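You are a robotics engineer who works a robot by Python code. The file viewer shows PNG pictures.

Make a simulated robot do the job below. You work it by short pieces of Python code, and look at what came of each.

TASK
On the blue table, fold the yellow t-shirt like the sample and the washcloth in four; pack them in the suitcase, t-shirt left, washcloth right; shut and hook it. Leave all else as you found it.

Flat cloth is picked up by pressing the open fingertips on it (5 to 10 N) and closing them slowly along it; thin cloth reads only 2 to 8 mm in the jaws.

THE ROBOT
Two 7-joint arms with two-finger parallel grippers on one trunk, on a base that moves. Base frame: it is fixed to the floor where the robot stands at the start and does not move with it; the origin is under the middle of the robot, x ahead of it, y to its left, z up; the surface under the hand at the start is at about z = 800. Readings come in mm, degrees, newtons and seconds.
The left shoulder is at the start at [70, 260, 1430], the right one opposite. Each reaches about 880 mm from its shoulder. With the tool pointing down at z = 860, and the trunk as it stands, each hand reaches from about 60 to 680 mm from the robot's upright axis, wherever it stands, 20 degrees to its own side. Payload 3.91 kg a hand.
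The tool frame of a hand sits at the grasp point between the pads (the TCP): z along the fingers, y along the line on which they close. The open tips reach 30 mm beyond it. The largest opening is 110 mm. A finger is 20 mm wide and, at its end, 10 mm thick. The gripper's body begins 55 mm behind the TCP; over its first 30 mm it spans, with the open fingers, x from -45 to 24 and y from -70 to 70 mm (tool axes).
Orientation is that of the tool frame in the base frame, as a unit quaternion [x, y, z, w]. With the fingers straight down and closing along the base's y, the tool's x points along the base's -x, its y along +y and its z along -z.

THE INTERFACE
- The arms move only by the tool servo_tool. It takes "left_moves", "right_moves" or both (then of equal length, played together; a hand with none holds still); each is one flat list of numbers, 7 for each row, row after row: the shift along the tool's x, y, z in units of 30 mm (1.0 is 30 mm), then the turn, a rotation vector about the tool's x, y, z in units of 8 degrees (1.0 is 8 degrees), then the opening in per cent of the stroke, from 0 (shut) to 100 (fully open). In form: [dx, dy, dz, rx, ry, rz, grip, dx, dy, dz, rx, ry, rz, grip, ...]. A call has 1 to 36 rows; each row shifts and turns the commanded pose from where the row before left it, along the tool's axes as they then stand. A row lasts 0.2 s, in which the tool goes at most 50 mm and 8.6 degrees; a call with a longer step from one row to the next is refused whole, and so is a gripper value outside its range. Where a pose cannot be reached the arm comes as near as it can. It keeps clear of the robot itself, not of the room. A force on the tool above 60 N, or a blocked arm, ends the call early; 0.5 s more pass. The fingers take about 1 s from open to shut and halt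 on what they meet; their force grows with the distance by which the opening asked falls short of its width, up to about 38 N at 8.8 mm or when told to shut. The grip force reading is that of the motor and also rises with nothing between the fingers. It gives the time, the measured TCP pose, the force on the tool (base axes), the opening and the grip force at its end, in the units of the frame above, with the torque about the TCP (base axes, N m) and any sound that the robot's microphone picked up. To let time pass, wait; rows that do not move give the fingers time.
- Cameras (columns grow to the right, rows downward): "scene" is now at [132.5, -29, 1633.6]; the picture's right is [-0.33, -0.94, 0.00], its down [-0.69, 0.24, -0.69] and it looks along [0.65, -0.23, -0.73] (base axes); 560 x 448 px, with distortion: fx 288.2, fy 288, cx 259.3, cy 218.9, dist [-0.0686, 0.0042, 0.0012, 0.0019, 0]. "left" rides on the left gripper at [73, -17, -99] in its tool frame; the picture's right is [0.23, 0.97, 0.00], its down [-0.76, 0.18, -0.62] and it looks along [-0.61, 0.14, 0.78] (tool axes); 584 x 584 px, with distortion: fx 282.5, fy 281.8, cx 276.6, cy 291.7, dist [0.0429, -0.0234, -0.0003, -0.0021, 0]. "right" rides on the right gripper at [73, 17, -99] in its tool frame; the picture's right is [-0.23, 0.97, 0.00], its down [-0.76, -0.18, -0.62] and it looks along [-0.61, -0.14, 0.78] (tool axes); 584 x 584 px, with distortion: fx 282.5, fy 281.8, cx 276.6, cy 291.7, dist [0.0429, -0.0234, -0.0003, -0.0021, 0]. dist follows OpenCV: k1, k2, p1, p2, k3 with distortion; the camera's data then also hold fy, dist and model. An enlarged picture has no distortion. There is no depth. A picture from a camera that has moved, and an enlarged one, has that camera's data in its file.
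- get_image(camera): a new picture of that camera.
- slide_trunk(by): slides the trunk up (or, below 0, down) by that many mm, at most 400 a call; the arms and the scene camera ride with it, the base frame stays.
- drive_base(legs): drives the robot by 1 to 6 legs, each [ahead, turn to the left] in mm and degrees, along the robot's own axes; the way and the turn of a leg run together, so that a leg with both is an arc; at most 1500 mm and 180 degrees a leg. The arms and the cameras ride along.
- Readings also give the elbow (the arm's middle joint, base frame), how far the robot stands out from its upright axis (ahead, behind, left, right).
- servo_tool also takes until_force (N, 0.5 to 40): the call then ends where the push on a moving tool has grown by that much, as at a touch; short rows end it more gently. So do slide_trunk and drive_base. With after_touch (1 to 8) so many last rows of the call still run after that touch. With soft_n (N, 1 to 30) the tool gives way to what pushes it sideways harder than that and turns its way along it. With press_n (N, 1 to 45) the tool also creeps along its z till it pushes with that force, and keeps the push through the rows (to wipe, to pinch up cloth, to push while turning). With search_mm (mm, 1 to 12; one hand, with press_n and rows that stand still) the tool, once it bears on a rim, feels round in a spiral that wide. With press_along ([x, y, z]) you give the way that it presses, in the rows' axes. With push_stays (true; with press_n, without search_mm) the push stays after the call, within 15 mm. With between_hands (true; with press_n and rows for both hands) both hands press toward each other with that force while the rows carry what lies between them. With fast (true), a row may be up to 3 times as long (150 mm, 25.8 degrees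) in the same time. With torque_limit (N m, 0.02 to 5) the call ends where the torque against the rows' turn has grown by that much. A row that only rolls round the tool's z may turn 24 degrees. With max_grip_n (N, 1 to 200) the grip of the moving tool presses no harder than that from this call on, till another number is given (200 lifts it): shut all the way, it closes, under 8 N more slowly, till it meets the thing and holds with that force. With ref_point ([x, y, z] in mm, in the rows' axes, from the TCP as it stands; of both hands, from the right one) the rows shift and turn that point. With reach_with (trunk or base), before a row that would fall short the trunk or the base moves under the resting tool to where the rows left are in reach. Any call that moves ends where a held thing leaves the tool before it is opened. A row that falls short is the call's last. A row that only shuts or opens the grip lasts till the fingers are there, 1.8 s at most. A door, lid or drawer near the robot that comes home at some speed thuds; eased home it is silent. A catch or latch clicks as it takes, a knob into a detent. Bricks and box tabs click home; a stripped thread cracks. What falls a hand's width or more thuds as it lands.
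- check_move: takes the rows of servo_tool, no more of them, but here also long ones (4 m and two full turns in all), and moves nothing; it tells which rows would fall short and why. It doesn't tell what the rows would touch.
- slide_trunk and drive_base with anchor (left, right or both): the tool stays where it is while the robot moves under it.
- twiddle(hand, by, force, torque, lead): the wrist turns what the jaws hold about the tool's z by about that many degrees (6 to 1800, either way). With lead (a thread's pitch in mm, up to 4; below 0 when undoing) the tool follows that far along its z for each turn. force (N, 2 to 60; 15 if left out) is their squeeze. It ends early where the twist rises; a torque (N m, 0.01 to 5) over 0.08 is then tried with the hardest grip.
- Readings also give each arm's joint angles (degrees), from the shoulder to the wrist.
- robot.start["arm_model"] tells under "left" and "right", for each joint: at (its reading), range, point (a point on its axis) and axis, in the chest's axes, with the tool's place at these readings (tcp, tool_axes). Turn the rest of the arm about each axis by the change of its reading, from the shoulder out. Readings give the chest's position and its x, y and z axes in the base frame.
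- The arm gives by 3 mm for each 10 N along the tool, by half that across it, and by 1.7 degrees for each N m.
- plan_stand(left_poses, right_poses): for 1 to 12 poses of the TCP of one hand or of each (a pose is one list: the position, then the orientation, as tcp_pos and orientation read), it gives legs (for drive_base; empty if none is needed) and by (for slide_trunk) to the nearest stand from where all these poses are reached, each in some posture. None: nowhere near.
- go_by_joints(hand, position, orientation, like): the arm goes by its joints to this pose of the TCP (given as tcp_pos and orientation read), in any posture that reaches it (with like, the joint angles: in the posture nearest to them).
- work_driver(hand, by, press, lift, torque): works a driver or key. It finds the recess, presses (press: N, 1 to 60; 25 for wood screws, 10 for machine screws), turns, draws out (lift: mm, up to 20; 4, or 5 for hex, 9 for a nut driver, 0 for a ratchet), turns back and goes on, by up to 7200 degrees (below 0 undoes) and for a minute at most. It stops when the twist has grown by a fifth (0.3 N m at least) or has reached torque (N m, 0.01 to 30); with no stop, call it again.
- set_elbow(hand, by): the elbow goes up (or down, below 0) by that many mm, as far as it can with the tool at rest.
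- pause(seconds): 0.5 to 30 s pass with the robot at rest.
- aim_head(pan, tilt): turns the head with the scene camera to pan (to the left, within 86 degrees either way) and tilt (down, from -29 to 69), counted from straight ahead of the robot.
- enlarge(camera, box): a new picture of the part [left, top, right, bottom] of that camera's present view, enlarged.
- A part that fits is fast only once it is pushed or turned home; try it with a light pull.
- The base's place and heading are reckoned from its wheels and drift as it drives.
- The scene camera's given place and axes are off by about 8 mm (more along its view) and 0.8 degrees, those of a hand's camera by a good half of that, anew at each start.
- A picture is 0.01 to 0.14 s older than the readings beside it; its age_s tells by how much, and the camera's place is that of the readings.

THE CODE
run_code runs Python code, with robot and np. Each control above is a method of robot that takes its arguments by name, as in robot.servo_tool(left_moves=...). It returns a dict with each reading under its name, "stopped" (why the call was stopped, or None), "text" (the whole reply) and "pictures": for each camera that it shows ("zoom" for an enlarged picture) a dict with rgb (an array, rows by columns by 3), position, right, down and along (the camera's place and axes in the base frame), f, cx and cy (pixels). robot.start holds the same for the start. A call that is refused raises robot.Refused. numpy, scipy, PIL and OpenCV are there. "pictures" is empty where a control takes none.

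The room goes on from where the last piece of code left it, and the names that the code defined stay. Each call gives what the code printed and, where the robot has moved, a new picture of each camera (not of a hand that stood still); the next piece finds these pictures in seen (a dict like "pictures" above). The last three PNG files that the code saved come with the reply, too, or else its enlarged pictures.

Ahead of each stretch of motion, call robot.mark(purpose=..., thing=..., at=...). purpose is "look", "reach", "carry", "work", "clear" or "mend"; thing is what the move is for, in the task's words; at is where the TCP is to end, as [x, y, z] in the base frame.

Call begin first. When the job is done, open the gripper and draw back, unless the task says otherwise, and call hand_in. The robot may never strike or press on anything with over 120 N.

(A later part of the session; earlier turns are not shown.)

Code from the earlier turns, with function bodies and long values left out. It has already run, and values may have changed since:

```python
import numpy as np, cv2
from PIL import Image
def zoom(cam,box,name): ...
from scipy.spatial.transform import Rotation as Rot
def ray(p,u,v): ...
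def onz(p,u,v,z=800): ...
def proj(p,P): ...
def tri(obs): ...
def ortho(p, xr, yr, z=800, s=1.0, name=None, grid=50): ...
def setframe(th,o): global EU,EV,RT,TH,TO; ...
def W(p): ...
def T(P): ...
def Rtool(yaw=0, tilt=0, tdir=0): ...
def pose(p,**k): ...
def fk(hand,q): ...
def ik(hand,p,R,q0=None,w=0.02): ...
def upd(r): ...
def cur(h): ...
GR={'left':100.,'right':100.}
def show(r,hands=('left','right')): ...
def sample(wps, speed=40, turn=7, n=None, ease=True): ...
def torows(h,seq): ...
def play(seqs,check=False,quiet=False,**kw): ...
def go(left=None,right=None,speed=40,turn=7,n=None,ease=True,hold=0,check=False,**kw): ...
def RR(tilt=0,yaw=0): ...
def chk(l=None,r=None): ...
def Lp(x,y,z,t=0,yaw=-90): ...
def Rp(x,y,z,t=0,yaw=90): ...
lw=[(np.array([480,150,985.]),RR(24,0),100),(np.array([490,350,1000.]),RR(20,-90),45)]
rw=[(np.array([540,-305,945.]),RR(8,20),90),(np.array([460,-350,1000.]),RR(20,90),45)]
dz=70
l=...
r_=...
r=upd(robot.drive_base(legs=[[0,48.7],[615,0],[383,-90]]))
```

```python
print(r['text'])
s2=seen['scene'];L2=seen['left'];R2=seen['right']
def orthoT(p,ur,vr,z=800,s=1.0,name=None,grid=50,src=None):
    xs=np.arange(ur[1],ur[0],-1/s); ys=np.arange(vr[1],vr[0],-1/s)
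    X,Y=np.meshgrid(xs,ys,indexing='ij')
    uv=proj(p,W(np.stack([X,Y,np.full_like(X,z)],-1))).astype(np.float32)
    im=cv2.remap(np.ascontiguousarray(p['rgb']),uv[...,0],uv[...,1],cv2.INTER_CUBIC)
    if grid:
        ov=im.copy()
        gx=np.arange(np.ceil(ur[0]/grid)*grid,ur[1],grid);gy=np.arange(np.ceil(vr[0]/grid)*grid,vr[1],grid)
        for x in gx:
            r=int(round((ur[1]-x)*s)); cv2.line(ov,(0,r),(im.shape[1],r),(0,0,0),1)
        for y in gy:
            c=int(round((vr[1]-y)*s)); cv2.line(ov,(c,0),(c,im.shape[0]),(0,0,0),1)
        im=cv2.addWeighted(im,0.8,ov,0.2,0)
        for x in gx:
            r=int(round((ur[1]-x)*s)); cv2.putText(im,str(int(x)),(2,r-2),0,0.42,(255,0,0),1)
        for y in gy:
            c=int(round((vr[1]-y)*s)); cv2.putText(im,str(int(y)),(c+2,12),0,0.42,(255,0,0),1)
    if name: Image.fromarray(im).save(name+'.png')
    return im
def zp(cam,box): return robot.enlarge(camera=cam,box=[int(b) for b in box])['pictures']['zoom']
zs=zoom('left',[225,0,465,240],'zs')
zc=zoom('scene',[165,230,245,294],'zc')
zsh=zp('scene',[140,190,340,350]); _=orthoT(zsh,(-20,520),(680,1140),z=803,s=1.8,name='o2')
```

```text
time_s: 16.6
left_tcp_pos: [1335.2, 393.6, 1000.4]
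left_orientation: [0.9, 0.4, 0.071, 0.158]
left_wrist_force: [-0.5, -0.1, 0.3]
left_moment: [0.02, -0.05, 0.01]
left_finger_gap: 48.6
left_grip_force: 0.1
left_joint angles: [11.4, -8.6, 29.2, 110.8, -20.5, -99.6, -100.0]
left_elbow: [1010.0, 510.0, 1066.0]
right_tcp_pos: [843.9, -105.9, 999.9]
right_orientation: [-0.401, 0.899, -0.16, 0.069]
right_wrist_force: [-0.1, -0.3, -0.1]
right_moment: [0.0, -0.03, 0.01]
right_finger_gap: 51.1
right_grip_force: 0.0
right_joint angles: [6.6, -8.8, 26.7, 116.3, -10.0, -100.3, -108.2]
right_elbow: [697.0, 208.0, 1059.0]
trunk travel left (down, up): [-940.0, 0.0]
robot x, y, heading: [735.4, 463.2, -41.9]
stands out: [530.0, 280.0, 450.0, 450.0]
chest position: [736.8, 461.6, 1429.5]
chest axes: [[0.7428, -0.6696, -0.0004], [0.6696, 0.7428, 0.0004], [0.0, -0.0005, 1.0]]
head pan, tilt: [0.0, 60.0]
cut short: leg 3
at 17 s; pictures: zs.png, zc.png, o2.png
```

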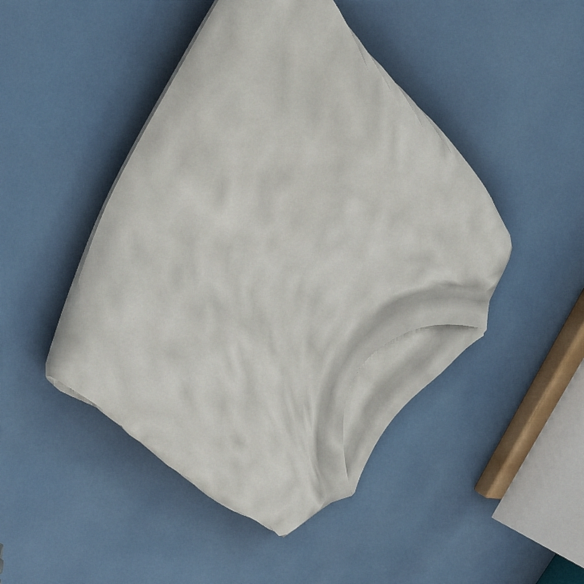

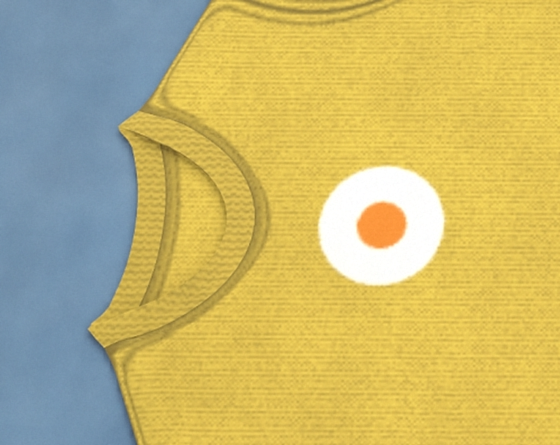

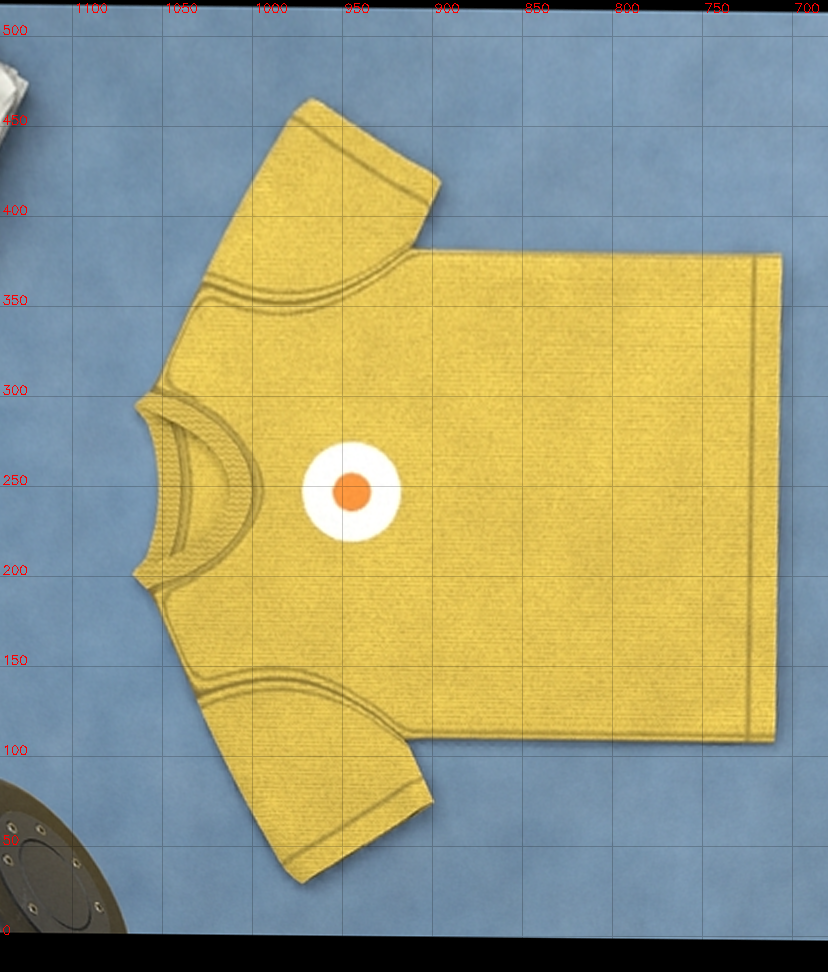

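```python
zl=zp('left',[150,0,490,340])
a=orthoT(zl,(300,560),(1080,1340),z=815,s=2.5)
zq=zp('scene',[100,170,190,250])
b=orthoT(zq,(300,560),(1080,1340),z=815,s=2.5)
Image.fromarray(np.hstack([a,b])).save('o3.png')
a=orthoT(L2,(100,560),(850,1200),z=803,s=1.5); b=orthoT(zsh,(100,560),(850,1200),z=803,s=1.5)
Image.fromarray(np.hstack([a,b])).save('o4.png')
a=orthoT(R2,(100,560),(400,850),z=803,s=1.3); b=orthoT(s2,(100,560),(400,850),z=803,s=1.3)
Image.fromarray(np.hstack([a,b])).save('o5.png')
P=W([466,967,803]); print(tri([(zsh,*proj(zsh,P)),(L2,300,305)]))
P=W([379,706,803]); X=tri([(zsh,*proj(zsh,P)),(R2,282,320)]); print(T(X[0]),X[1])
P=W([295,1065,803]);P=W([201,1066,803]); X=tri([(zsh,*proj(zsh,P)),(L2,101,258)]); print(T(X[0]),X[1])
```

```text
(array([1318.78,  130.76,  807.16]), [1.44378358408873, 1.4437835840886808])
[381.99 705.79 803.84] [3.0463313384904445, 3.0463313384903015]
[ 201.68 1061.95  811.57] [3.819609491607013, 3.8196094916071983]
at 17 s; pictures: o3.png, o4.png, o5.png
```

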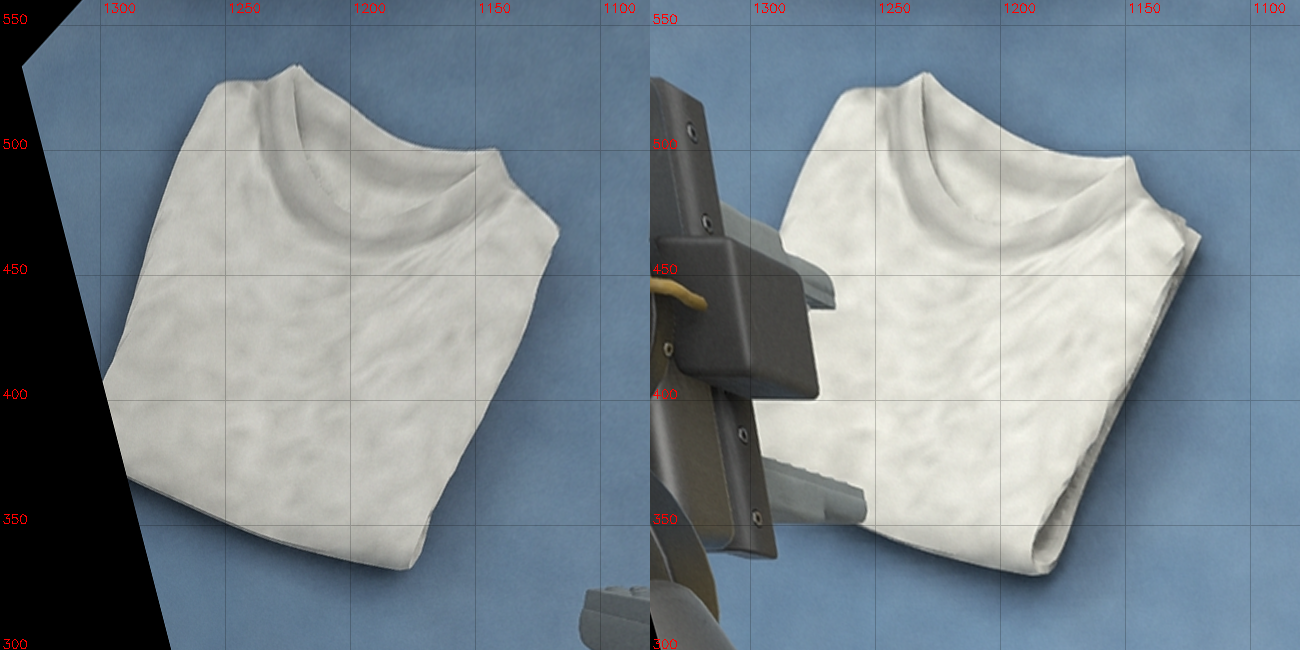

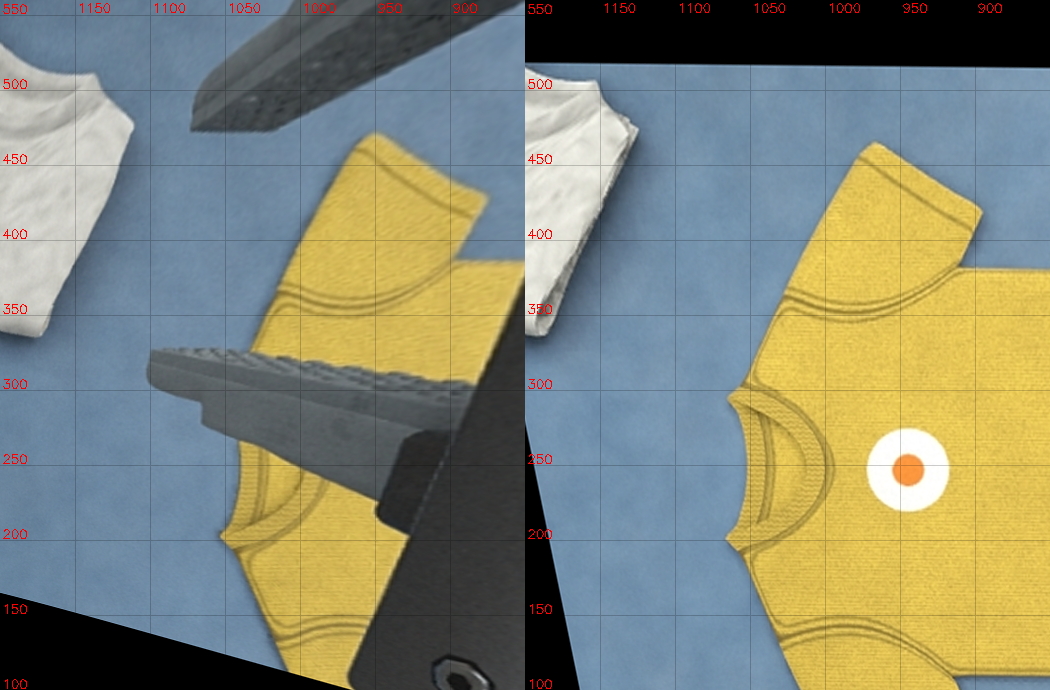

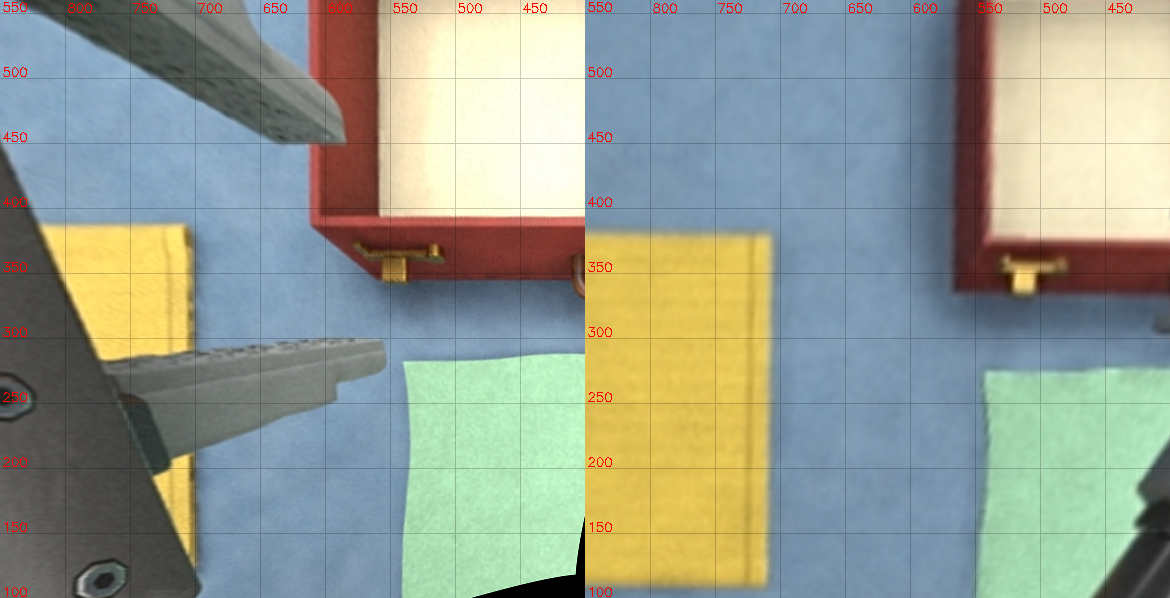

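```python
def RTt(tilt=0,yaw=0,side=0):
    # tilt>0: fingers point toward +U ; side>0: fingers point toward +V
    return Rot.from_matrix(RT)*Rot.from_euler('x',side,degrees=True)*RR(tilt,yaw)
def wp(U,V,z,g,tilt=0,yaw=0,side=0,tip=False):
    R=RTt(tilt,yaw,side); P=W([U,V,z])
    if tip: P=P-R.apply([0,0,30.])
    return (P,R,g)
def mark(purpose,thing,P): robot.mark(purpose=purpose,thing=thing,at=[float(round(v,1)) for v in P])
lw=[wp(438,960,965,31,0,-90)]; rw=[wp(363,717,965,31,0,90)]
c=go(lw,rw,check=True)
if 'every row' in c['text']:
    mark('reach','yellow t-shirt',W([438,960,830]))
    r=go(lw,rw)
    r=upd(robot.slide_trunk(by=-80)); show(r)
```

```text
9 rows: every row is in reach
t 18.9 stopped: None
left T [437.8  959.99 965.3 ] z [ 0.    0.01 -1.  ] y [1. 0. 0.] F [ 0.07  0.07 -0.2 ] gap 34.8 gf 0.0 q [38.9, -7.2, -7.3, 55.9, -13.2, -95.5, -66.0] elb [ 136.94 1034.43 1157.  ]
right T [362.4  717.58 965.6 ] z [ 0.  0. -1.] y [-1.  0. -0.] F [-0.31 -0.41  0.1 ] gap 35.1 gf 0.1 q [26.5, -9.0, -11.9, 76.4, -9.7, -104.3, -66.3] elb [  67.66  631.32 1110.  ]
["left joints allow a turn about the tool's z of: [240.0, -210.0]", "right joints allow a turn about the tool's z of: [40.0, -160.0]"] chest [-194.14  828.83 1429.5 ]
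t 20.5 stopped: None
left T [437.83 960.56 885.9 ] z [ 0.  0. -1.] y [1. 0. 0.] F [-0.16 -0.27  0.5 ] gap 34.8 gf 0.1 q [38.9, -7.2, -7.4, 56.0, -12.3, -95.4, -66.9] elb [ 136.94 1034.43 1077.  ]
right T [362.67 717.42 886.  ] z [ 0.  0. -1.] y [-1.  0. -0.] F [-0.07 -0.07 -0.2 ] gap 35.1 gf 0.0 q [26.5, -8.8, -12.3, 76.4, -8.5, -104.1, -67.2] elb [  67.66  631.32 1030.  ]
[] chest [-194.64  828.79 1350.1 ]
at 21 s; pictures: scene, right, left
```

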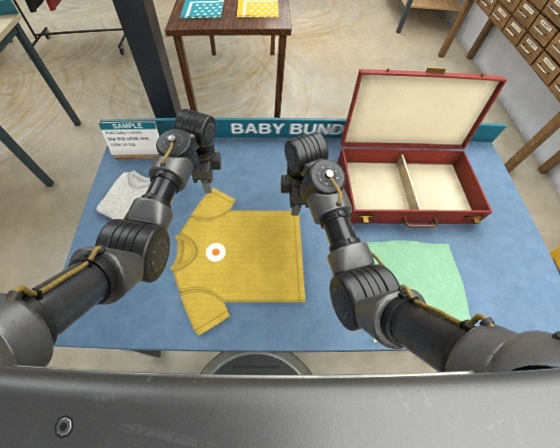

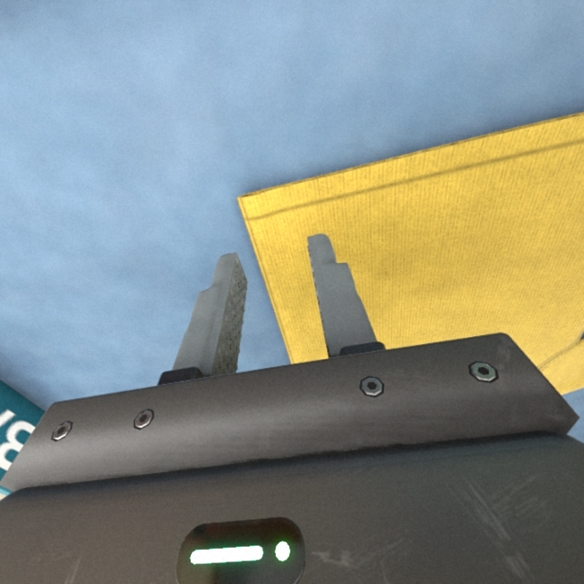

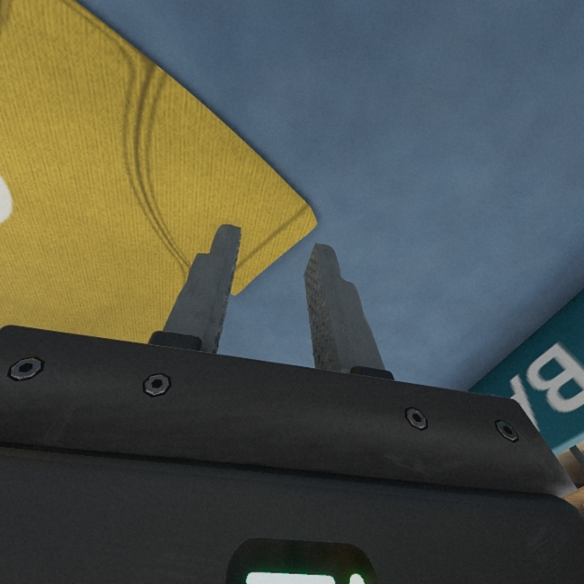

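```python
L3,R3,s3=seen['left'],seen['right'],seen['scene']
print(T(onz(L3,317,222,803)),T(onz(R3,238,197,803)))
X=tri([(L3,317,222),(L2,302,306)]);print(T(X[0]),X[1])
X=tri([(R3,238,197),(R2,282,320)]);print(T(X[0]),X[1])
a=orthoT(L3,(330,500),(880,1050),z=803,s=3.5,grid=10*2); b=orthoT(R3,(280,450),(650,820),z=803,s=3.5,grid=20)
Image.fromarray(np.hstack([a,b])).save('o4.png')
zsc=zoom('scene',[335,60,515,240],'zsc')
zhk=zoom('scene',[430,195,500,240],'zhk')
```

```text
[466.84 957.97 803.  ] [385.33 702.55 803.  ]
[467.84 957.9  801.49] [0.8174683058802366, 0.8174683058805241]
[383.06 700.89 809.37] [0.9676657583095218, 0.9676657583096033]
at 21 s; pictures: o4.png, zsc.png, zhk.png
```

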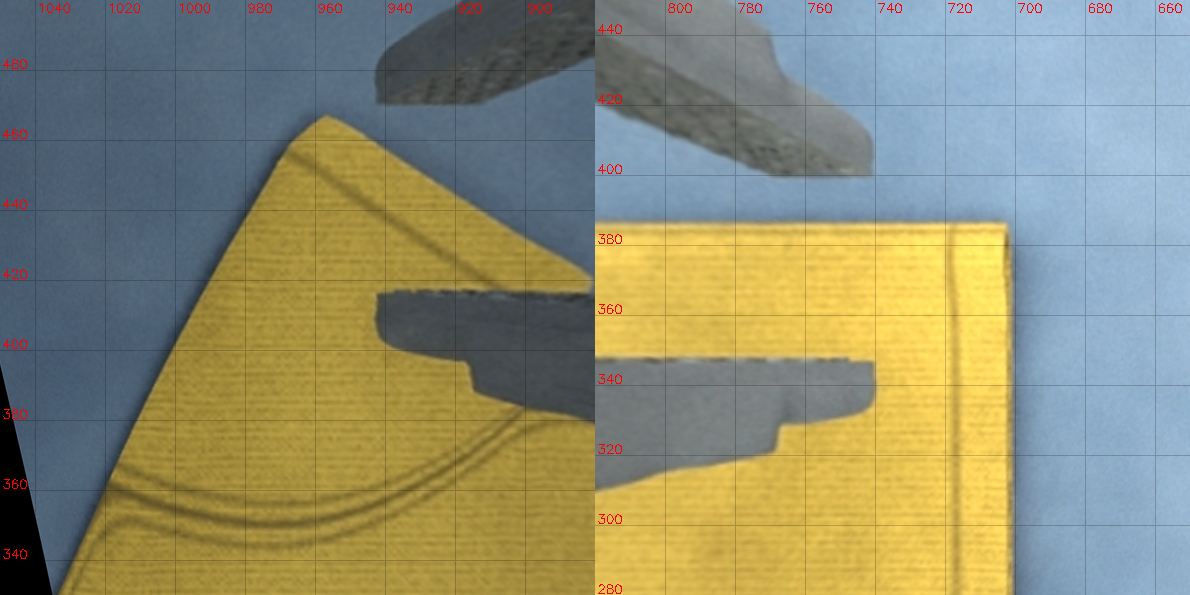

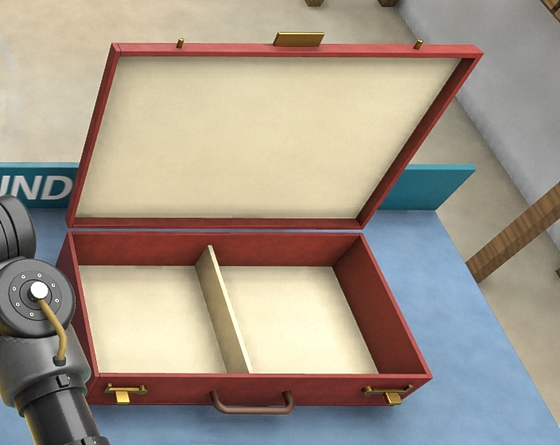

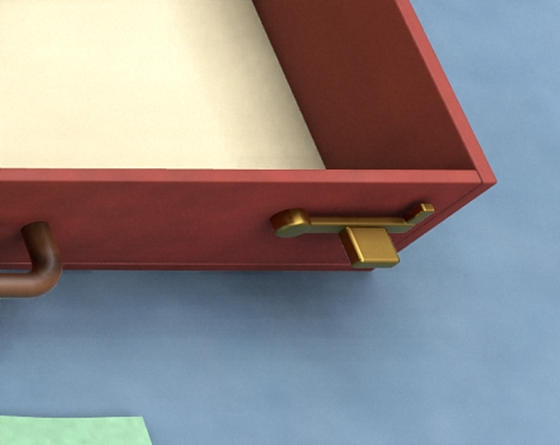

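```python
mark('reach','yellow t-shirt',W([436,957,832]))
r=go([wp(436,957,843,31,0,-90)],[wp(362,718,843,31,0,90)],speed=25)
def still(hs,gs,**kw):
    a={h+'_moves':[float(x) for g in gs for x in [0,0,0,0,0,0,g]] for h in hs}
    r=upd(robot.servo_tool(**a,**kw))
    for h in hs: GR[h]=gs[-1]
    show(r,hs); return r
r=still(['left','right'],[31]*3,press_n=7)
```

```text
t 21.7 stopped: None
left T [436.61 956.81 842.4 ] z [-0. -0. -1.] y [ 1.  0. -0.] F [0. 0. 0.] gap 34.8 gf 0.1 q [39.6, -6.9, -9.0, 46.7, -11.6, -86.8, -66.5] elb [ 140.52 1034.92 1081.  ]
right T [362.57 717.99 842.9 ] z [ 0. -0. -1.] y [-1.  0. -0.] F [ 0.21 -0.08 -0.3 ] gap 35.1 gf 0.1 q [26.3, -7.9, -14.0, 69.3, -8.4, -96.8, -66.0] elb [  66.56  625.01 1028.  ]
["left joints allow a turn about the tool's z of: [160.0, -180.0]", "right joints allow a turn about the tool's z of: [160.0, -250.0]"] chest [-193.79  828.74 1350.  ]
t 23.2 stopped: None
left T [436.59 957.59 833.5 ] z [-0. -0. -1.] y [ 1.  0. -0.] F [-0.01 -0.14  0.4 ] gap 31.8 gf 0.0 q [40.0, -6.8, -9.3, 44.4, -11.3, -84.8, -66.6] elb [ 142.68 1035.5  1082.  ]
right T [362.21 717.94 834.3 ] z [ 0. -0. -1.] y [-1.  0. -0.] F [ 0.01  0.14 -0.2 ] gap 34.1 gf 0.0 q [26.2, -7.7, -14.2, 67.8, -8.4, -95.2, -65.8] elb [  65.82  624.35 1028.  ]
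["left joints allow a turn about the tool's z of: [150.0, -310.0]", "right joints allow a turn about the tool's z of: [140.0, -250.0]"] chest [-193.93  828.75 1350.  ]
at 23 s; pictures: scene, right, left
```

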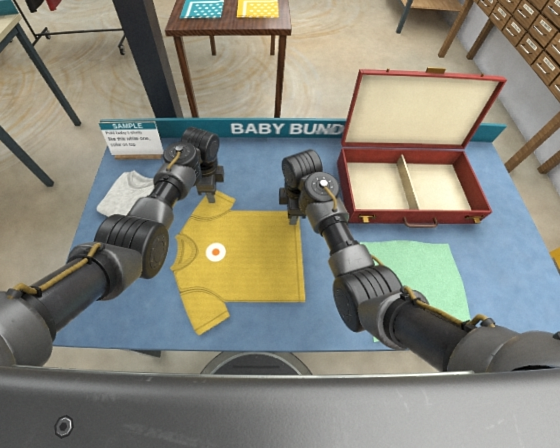

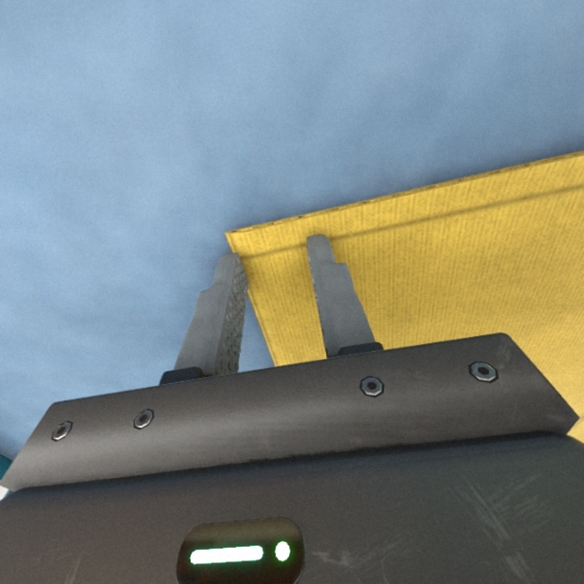

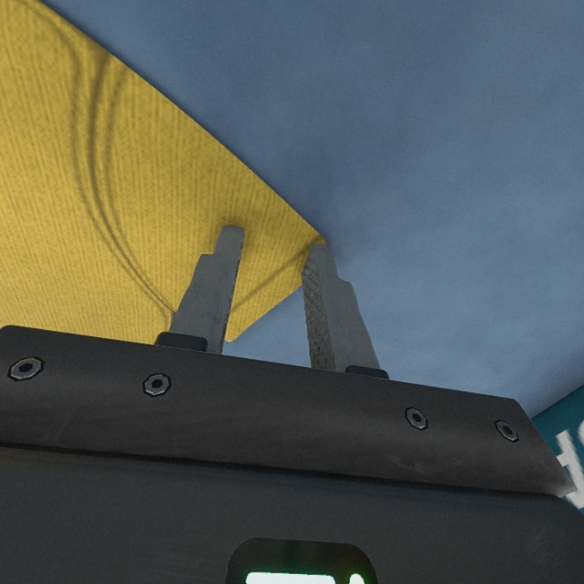

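```python
r=still(['left','right'],[31]*6+list(np.linspace(31,0,9)[1:])+[0,0],press_n=7)
zoom('left',[200,170,380,350],'za');zoom('right',[190,170,370,350],'zb');
```

```text
t 42.0 stopped: None
left T [436.53 956.6  832.2 ] z [-0. -0. -1.] y [ 1.  0. -0.] F [-0.47  0.38  7.5 ] gap 4.9 gf 5.6 q [40.5, -6.9, -9.4, 43.0, -11.4, -84.0, -66.4] elb [ 144.75 1034.66 1085.  ]
right T [361.6  718.47 832.3 ] z [ 0.   -0.01 -1.  ] y [-1. -0. -0.] F [-0.09 -0.35  7.2 ] gap 3.4 gf 38.2 q [26.3, -7.7, -14.3, 67.1, -8.8, -94.5, -65.7] elb [  67.23  624.26 1028.  ]
["left joints allow a turn about the tool's z of: [150.0, -310.0]", "right joints allow a turn about the tool's z of: [130.0, -250.0]"] chest [-195.84  828.8  1350.1 ]
at 42 s; pictures: scene, right, left, za.png, zb.png
```

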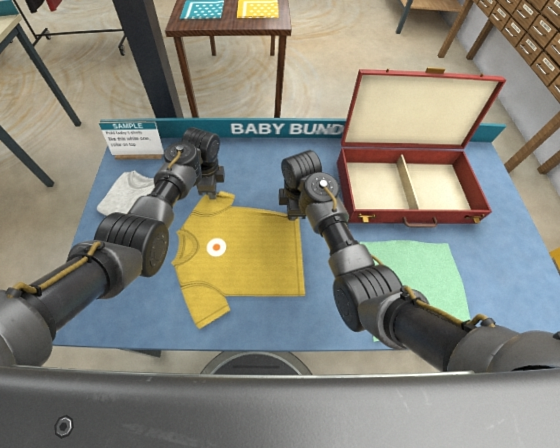

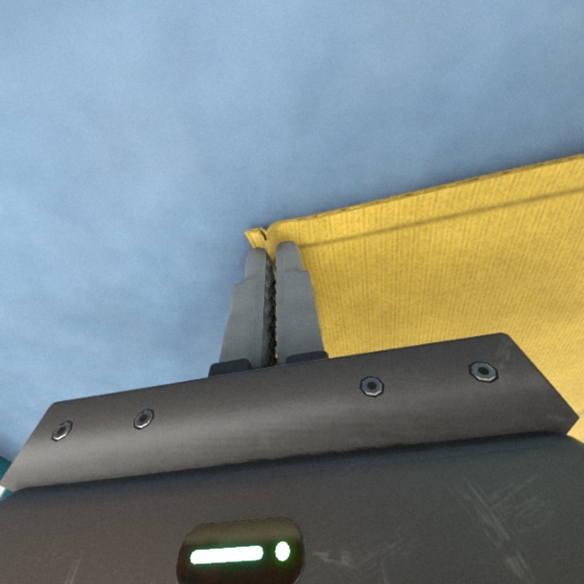

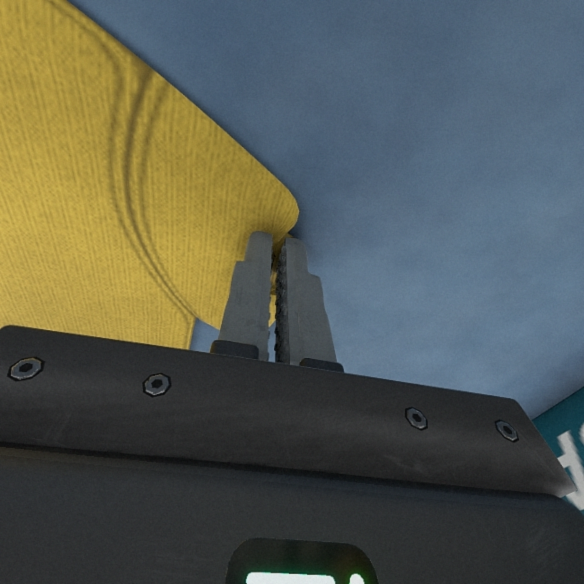

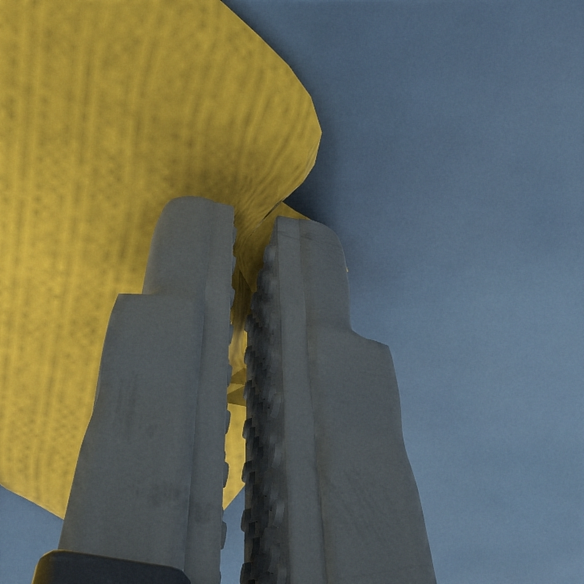

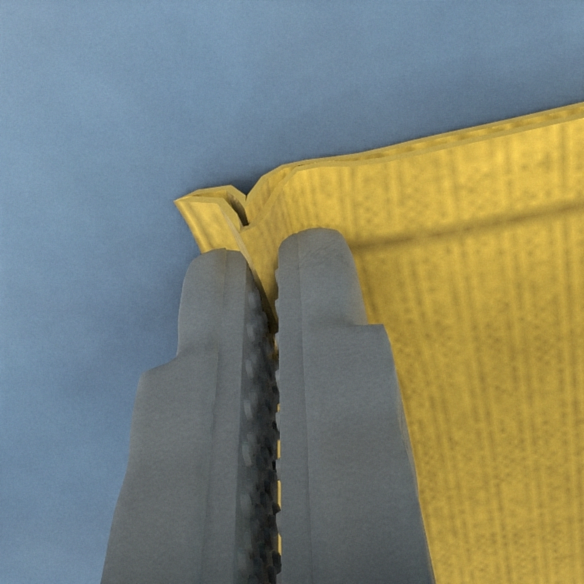

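```python
g=robot.get_image(camera='scene'); print(g['text'])
def Lt(U,V,z,tilt=0,g=0,yaw=-90,side=0): return wp(U,V,z,g,tilt,yaw,side,tip=True)
def Rt(U,V,z,tilt=0,g=0,yaw=90,side=0): return wp(U,V,z,g,tilt,yaw,side,tip=True)
VL,VR=957,718.5
l1=[Lt(437,VL,830),Lt(445,VL,900,10),Lt(465,VL,1050,35),Lt(478,VL,1215,55)]
r1=[Rt(366,VR,820),Rt(395,VR,845,10),Rt(455,VR,977,35),Rt(478,VR,1140,55)]
go(l1,r1,speed=30,check=True)
l2=[Lt(430,VL,1170,55),Lt(300,VL,1040,45),Lt(165,VL,905,30),Lt(215,VL,875,15),Lt(250,VL,815,0)]
r2=[Rt(435,VR,1095,55),Rt(308,VR,965,45),Rt(167,VR,830,20),Rt(170,VR,822,10),Rt(177,VR,815,0)]
chk(l1+l2,r1+r2)
```

```text
taken
15 rows: every row is in reach
every row is in reach
at 42 s; pictures: scene
```

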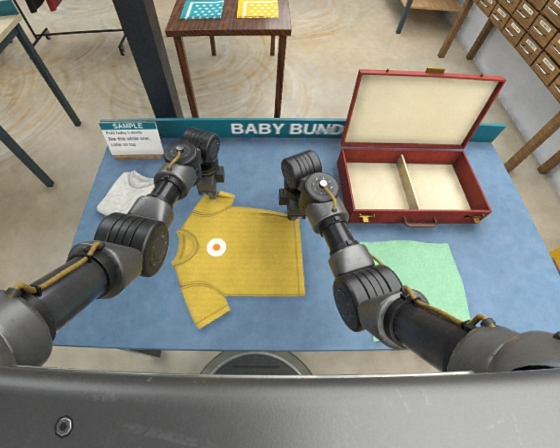

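```python
mark('work','yellow t-shirt',l1[-1][0])
sq=sample({'left':l1,'right':r1},speed=28)
for h in sq: sq[h]=[(*cur(h),0)]*2+sq[h]
r=play(sq)
zoom('scene',[130,20,380,320],'za');
```

```text
t 46.2 stopped: None
left T [ 453.67  956.54 1229.1 ] z [ 0.82  0.   -0.58] y [0.58 0.   0.82] F [ 0.34 -0.23  0.3 ] gap 2.4 gf 37.6 q [43.3, 1.3, -20.3, 111.7, -17.2, -101.1, -52.5] elb [ 159.07 1083.38 1095.  ]
right T [ 455.51  716.77 1153.4 ] z [ 0.82 -0.   -0.57] y [-0.57  0.01 -0.82] F [ 0.26 -0.44 -0.3 ] gap 3.1 gf 38.1 q [41.7, 10.2, -38.2, 107.5, -4.9, -90.7, -45.8] elb [ 140.72  517.05 1086.  ]
["left joints allow a turn about the tool's z of: [140.0, -260.0]", "right joints allow a turn about the tool's z of: [270.0, -170.0]"] chest [-193.79  828.74 1350.  ]
at 46 s; pictures: scene, right, left, za.png
```

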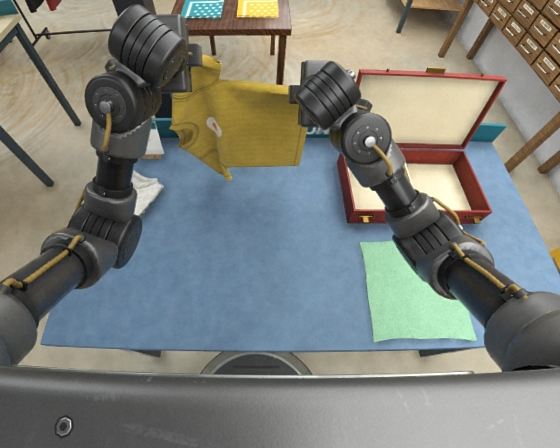

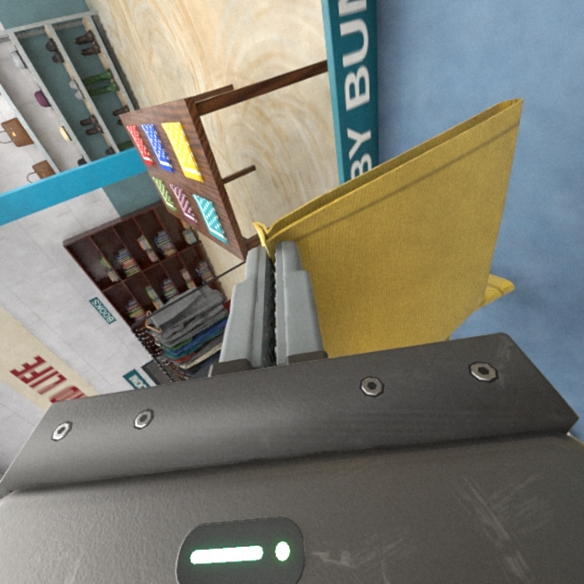

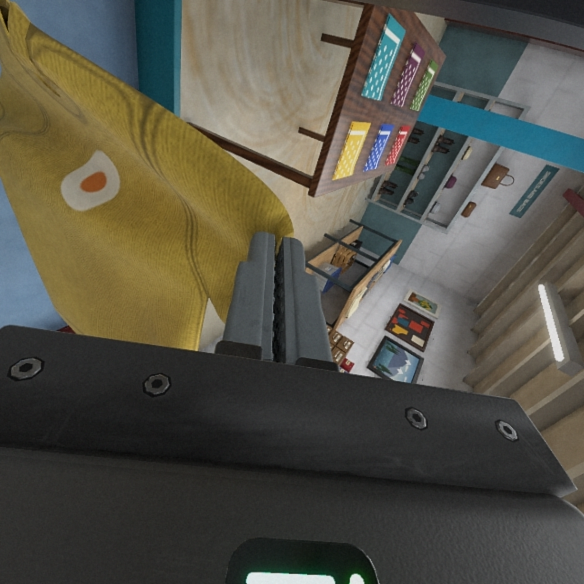

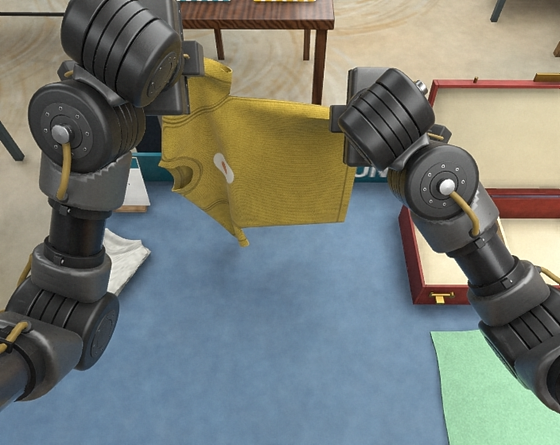

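```python
s4,L4,R4=seen['scene'],seen['left'],seen['right']
za=zoom('scene',[160,100,280,196],'za'); zb=zoom('right',[420,230,560,370],'zb'); zc=zoom('left',[0,0,300,360],'zc')
X=tri([(s4,229,180),(R4,514,287)]);print('tip',T(X[0]),X[1])
X=tri([(s4,300,165),(R4,523,99)]);print('hem',T(X[0]),X[1])
X=tri([(s4,214,127),(L4,92,181)]);print('print',T(X[0]),X[1])
```

```text
tip [456.06 912.2  852.86] [0.42530752982390535, 0.42530752982374387]
hem [476.31 706.04 896.77] [1.6088952350801857, 1.6088952350797023]
print [ 473.29  931.22 1046.17] [2.874009003437537, 2.8740090034374894]
at 50 s; pictures: za.png, zb.png, zc.png
```

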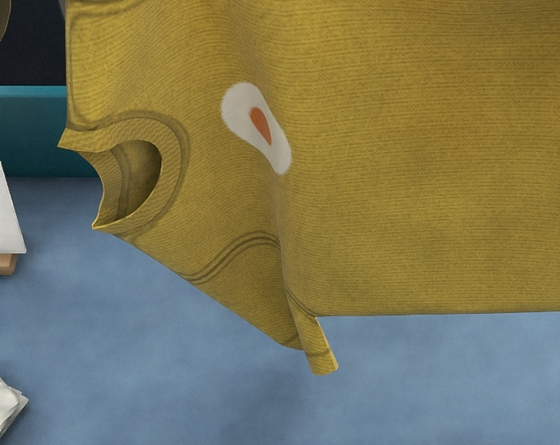

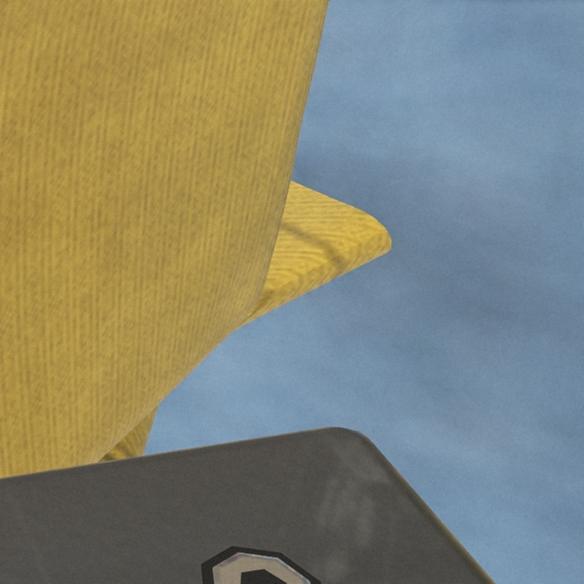

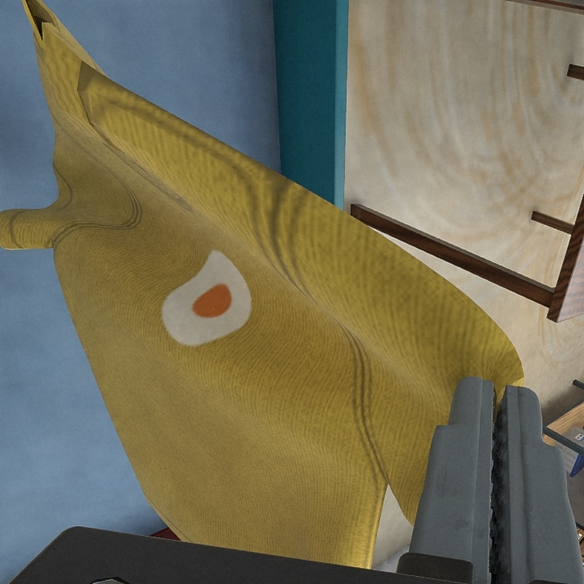

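```python
l2=[Lt(455,972,1196,55),Lt(420,968,1165,54),Lt(365,960,1125,52),Lt(262,945,1040,45),Lt(143,937,930,32)]
r2=[Rt(457,729,1143,55),Rt(423,726,1110,54),Rt(371,720,1062,50),Rt(273,706,968,42),Rt(171,699,861,25)]
c=go(l2,r2,speed=22,check=True)
if 'every row' in c['text']:
    mark('work','yellow t-shirt',l2[-1][0])
    r=go(l2,r2,speed=22)
    za=zoom('scene',[140,160,350,330],'za')
```

```text
22 rows: left hand would fall short: row 14, 18, 19, 20, 21, 22 (row 14: the arm would meet the robot's body; short by 11.0 mm and 1.0 degrees; the last pose is in reach with the trunk moved by 50.0 mm; with reach_with the robot looks for a place from which the rows are in reach)
at 52 s; pictures: scene
```

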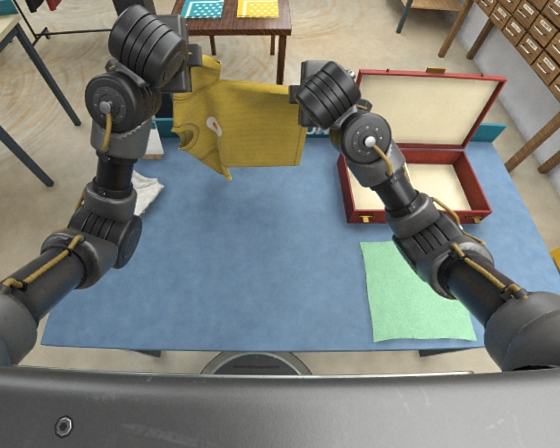

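```python
for t3,t4,t5,U5,sd in [(45,35,20,143,0),(45,35,25,150,0),(45,30,15,150,0),(50,40,25,150,-10),(45,35,20,150,-12),(50,40,30,160,0)]:
    l2=[Lt(455,972,1196,55),Lt(420,968,1165,52),Lt(365,960,1125,t3),Lt(262,945,1040,t4,side=sd*.7),Lt(U5,937,930,t5,side=sd)]
    print(t3,t4,t5,U5,sd); go(l2,r2,speed=22,check=True)
```

```text
45 35 20 143 0
22 rows: left hand would fall short: row 11, 12, 13, 15 (row 11: joint 6 at its end (1 is at the shoulder); short by 8.0 mm and 1.0 degrees; another posture of the arm reaches the last pose; with reach_with the robot looks for a place from which the rows are in reach)
45 35 25 150 0
22 rows: left hand would fall short: row 12, 13 (row 12: joint 6 at its end (1 is at the shoulder); short by 10.0 mm and 1.0 degrees; the last pose is in reach with the trunk moved by -50.0 mm; with reach_with the robot looks for a place from which the rows are in reach)
45 30 15 150 0
22 rows: left hand would fall short: row 10, 11, 12, 14 (row 10: joint 6 at its end (1 is at the shoulder); short by 9.0 mm and 1.0 degrees; another posture of the arm reaches the last pose; with reach_with the robot looks for a place from which the rows are in reach)
50 40 25 150 -10
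22 rows: every row is in reach
45 35 20 150 -12
22 rows: every row is in reach
50 40 30 160 0
21 rows: left hand would fall short: row 18, 19, 20, 21 (row 18: the arm would meet the robot's body; short by 10.0 mm and 1.0 degrees; the last pose is in reach with the trunk moved by 50.0 mm; with reach_with the robot looks for a place from which the rows are in reach)
at 55 s; pictures: scene
```

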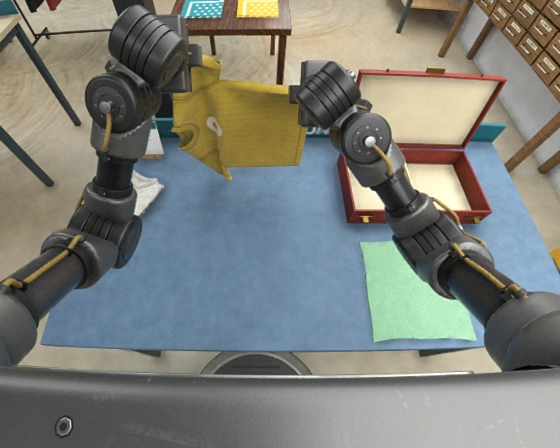

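```python
for sd in (-6,-8,-10):
    l2=[Lt(455,972,1196,55),Lt(420,968,1165,53),Lt(365,960,1125,50),Lt(262,945,1040,40,side=sd*.7),Lt(148,937,930,25,side=sd)]
    c=go(l2,r2,speed=22,check=True)
    if 'every row' in c['text']: break
if 'every row' in c['text']:
    mark('work','yellow t-shirt',l2[-1][0])
    r=go(l2,r2,speed=22)
    za=zoom('scene',[140,160,350,330],'za')
```

```text
22 rows: every row is in reach
t 62.9 stopped: None
left T [135.73 940.43 955.9 ] z [ 0.43 -0.09 -0.9 ] y [0.9  0.04 0.43] F [ 0.41 -0.31  0.4 ] gap 2.4 gf 38.7 q [-4.8, 13.1, -36.3, 137.8, -17.5, -103.6, -32.7] elb [-126.94 1156.13  976.  ]
right T [157.55 698.3  888.6 ] z [ 0.42  0.   -0.91] y [-0.91  0.   -0.42] F [ 0.13 -0.15 -0.3 ] gap 3.1 gf 38.2 q [10.3, 27.0, -60.7, 125.3, 0.6, -94.5, -26.9] elb [ -50.84  419.67 1008.  ]
["left joints allow a turn about the tool's z of: [140.0, 0.0]", "right joints allow a turn about the tool's z of: [210.0, -150.0]"] chest [-193.94  828.61 1349.3 ]
at 63 s; pictures: scene, right, left, za.png
```

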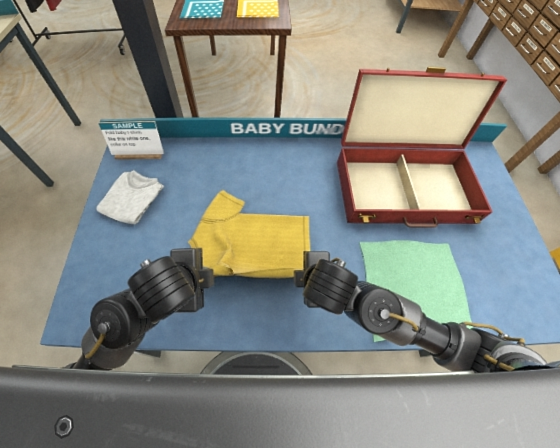

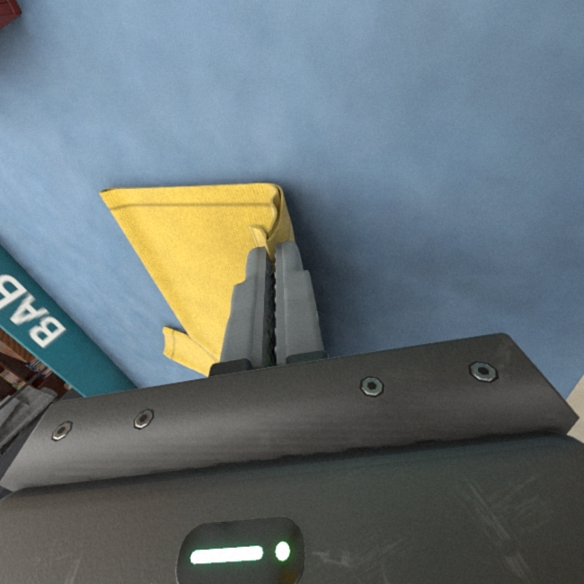

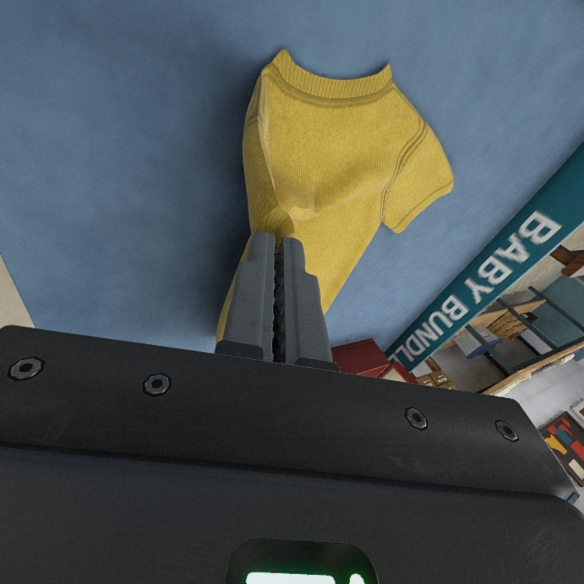

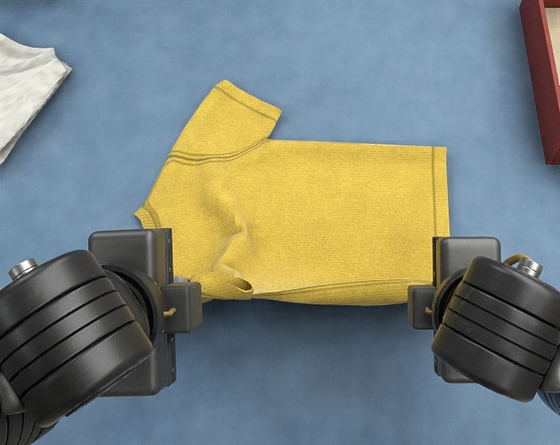

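```python
s5,L5,R5=seen['scene'],seen['left'],seen['right']
a=orthoT(za,(100,500),(640,1100),z=803,s=1.5); b=orthoT(L5,(100,500),(800,1100),z=803,s=1.5)
Image.fromarray(np.hstack([a,b])).save('o4.png')
print('neck',T(onz(L5,283,48,803)),T(onz(L5,388,64,803)),'sleeve',T(onz(L5,453,183,803)),'hem',T(onz(R5,101,191,803)))
zb=zoom('left',[200,30,470,300],'zb');zc=zoom('right',[90,140,320,370],'zc')
```

```text
neck [ 188.28 1006.45  803.  ] [ 280.65 1017.68  803.  ] sleeve [466.87 932.13 803.  ] hem [377.3 678.8 803. ]
at 63 s; pictures: o4.png, zb.png, zc.png
```

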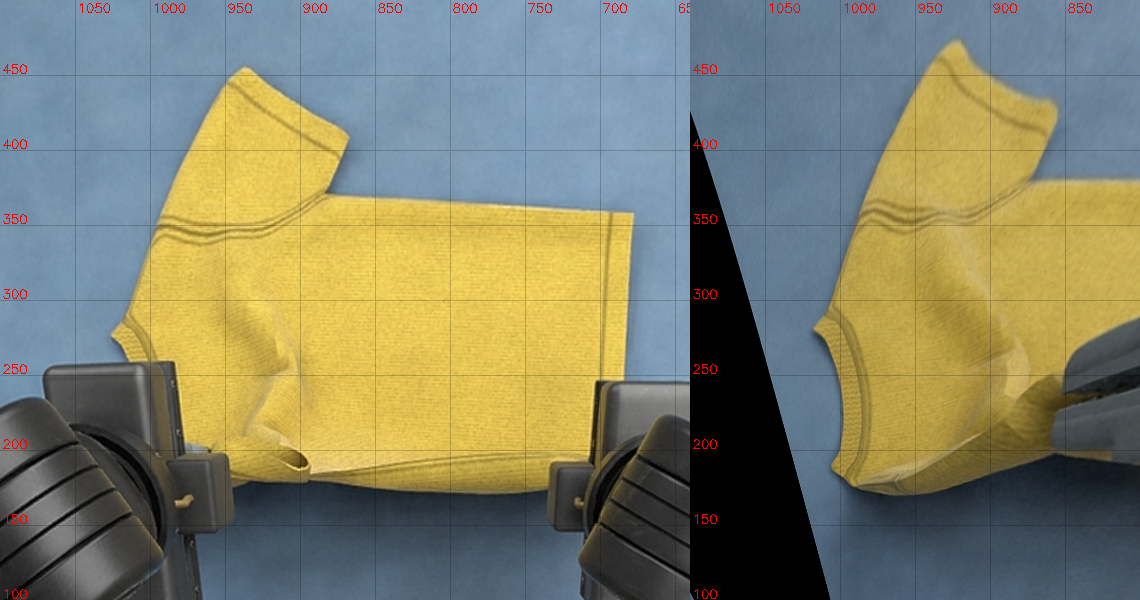

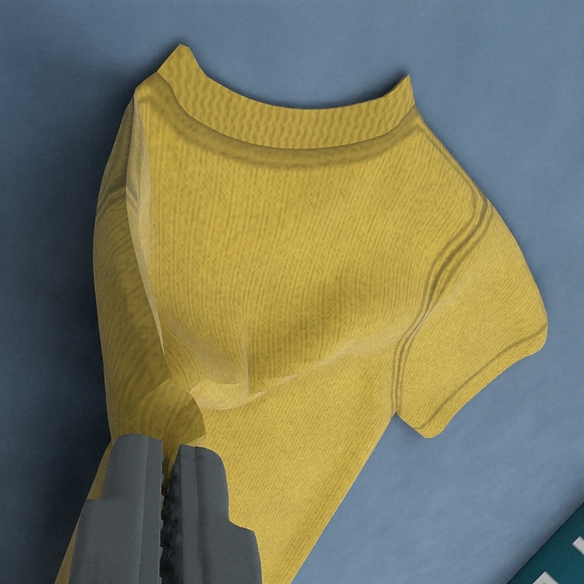

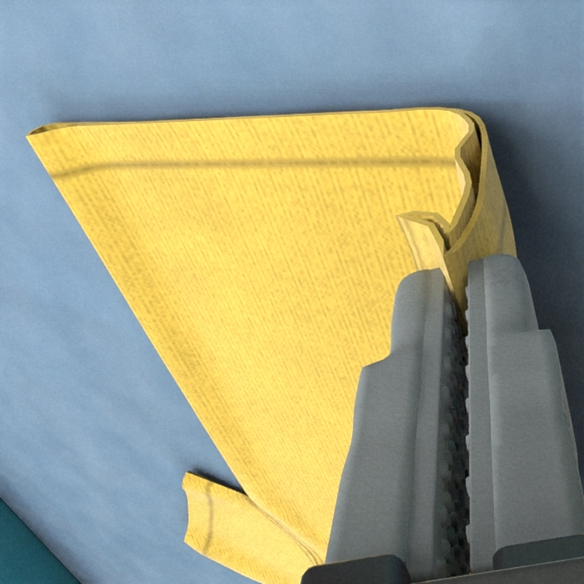

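```python
for tl,tr in ((-10,-15),(-5,-10),(0,-5),(0,0),(5,0)):
    l3=[Lt(185,928,897,20,side=-4),Lt(228,921,850,tl+8),Lt(248,920,817,tl)]
    r3=[Rt(168,690,838,12),Rt(170,682,823,tr+6),Rt(174,681,813,tr)]
    c=go(l3,r3,speed=18,turn=5,check=True)
    if 'every row' in c['text']: break
print(tl,tr)
if 'every row' in c['text']:
    mark('work','yellow t-shirt',l3[-1][0])
    r=go(l3,r3,speed=18,turn=5)
    za=zoom('scene',[140,160,350,330],'za')
```

```text
12 rows: right hand would fall short: row 9, 10 (row 9: joint 6 at its end (1 is at the shoulder); short by 4.0 mm and 3.0 degrees; another posture of the arm reaches the last pose; with reach_with the robot looks for a place from which the rows are in reach)
11 rows: every row is in reach
-5 -10
t 65.9 stopped: None
left T [249.86 919.63 846.5 ] z [-0.09 -0.01 -1.  ] y [ 1.   -0.   -0.09] F [-0.58 -0.25  0.  ] gap 2.4 gf 38.2 q [11.0, -7.7, -17.6, 91.5, -5.8, -109.1, -65.0] elb [ -22.19 1027.16  989.  ]
right T [177.28 680.37 843.4 ] z [-0.15 -0.   -0.99] y [-0.99 -0.    0.15] F [ 0.05 -0.36  0.  ] gap 3.0 gf 37.5 q [1.1, -4.2, -14.8, 104.2, -4.1, -115.0, -71.6] elb [-89.2  603.37 974.  ]
["left joints allow a turn about the tool's z of: [10.0, -30.0]", "right joints allow a turn about the tool's z of: [20.0, -100.0]"] chest [-194.01  828.68 1349.8 ]
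at 66 s; pictures: scene, right, left, za.png
```

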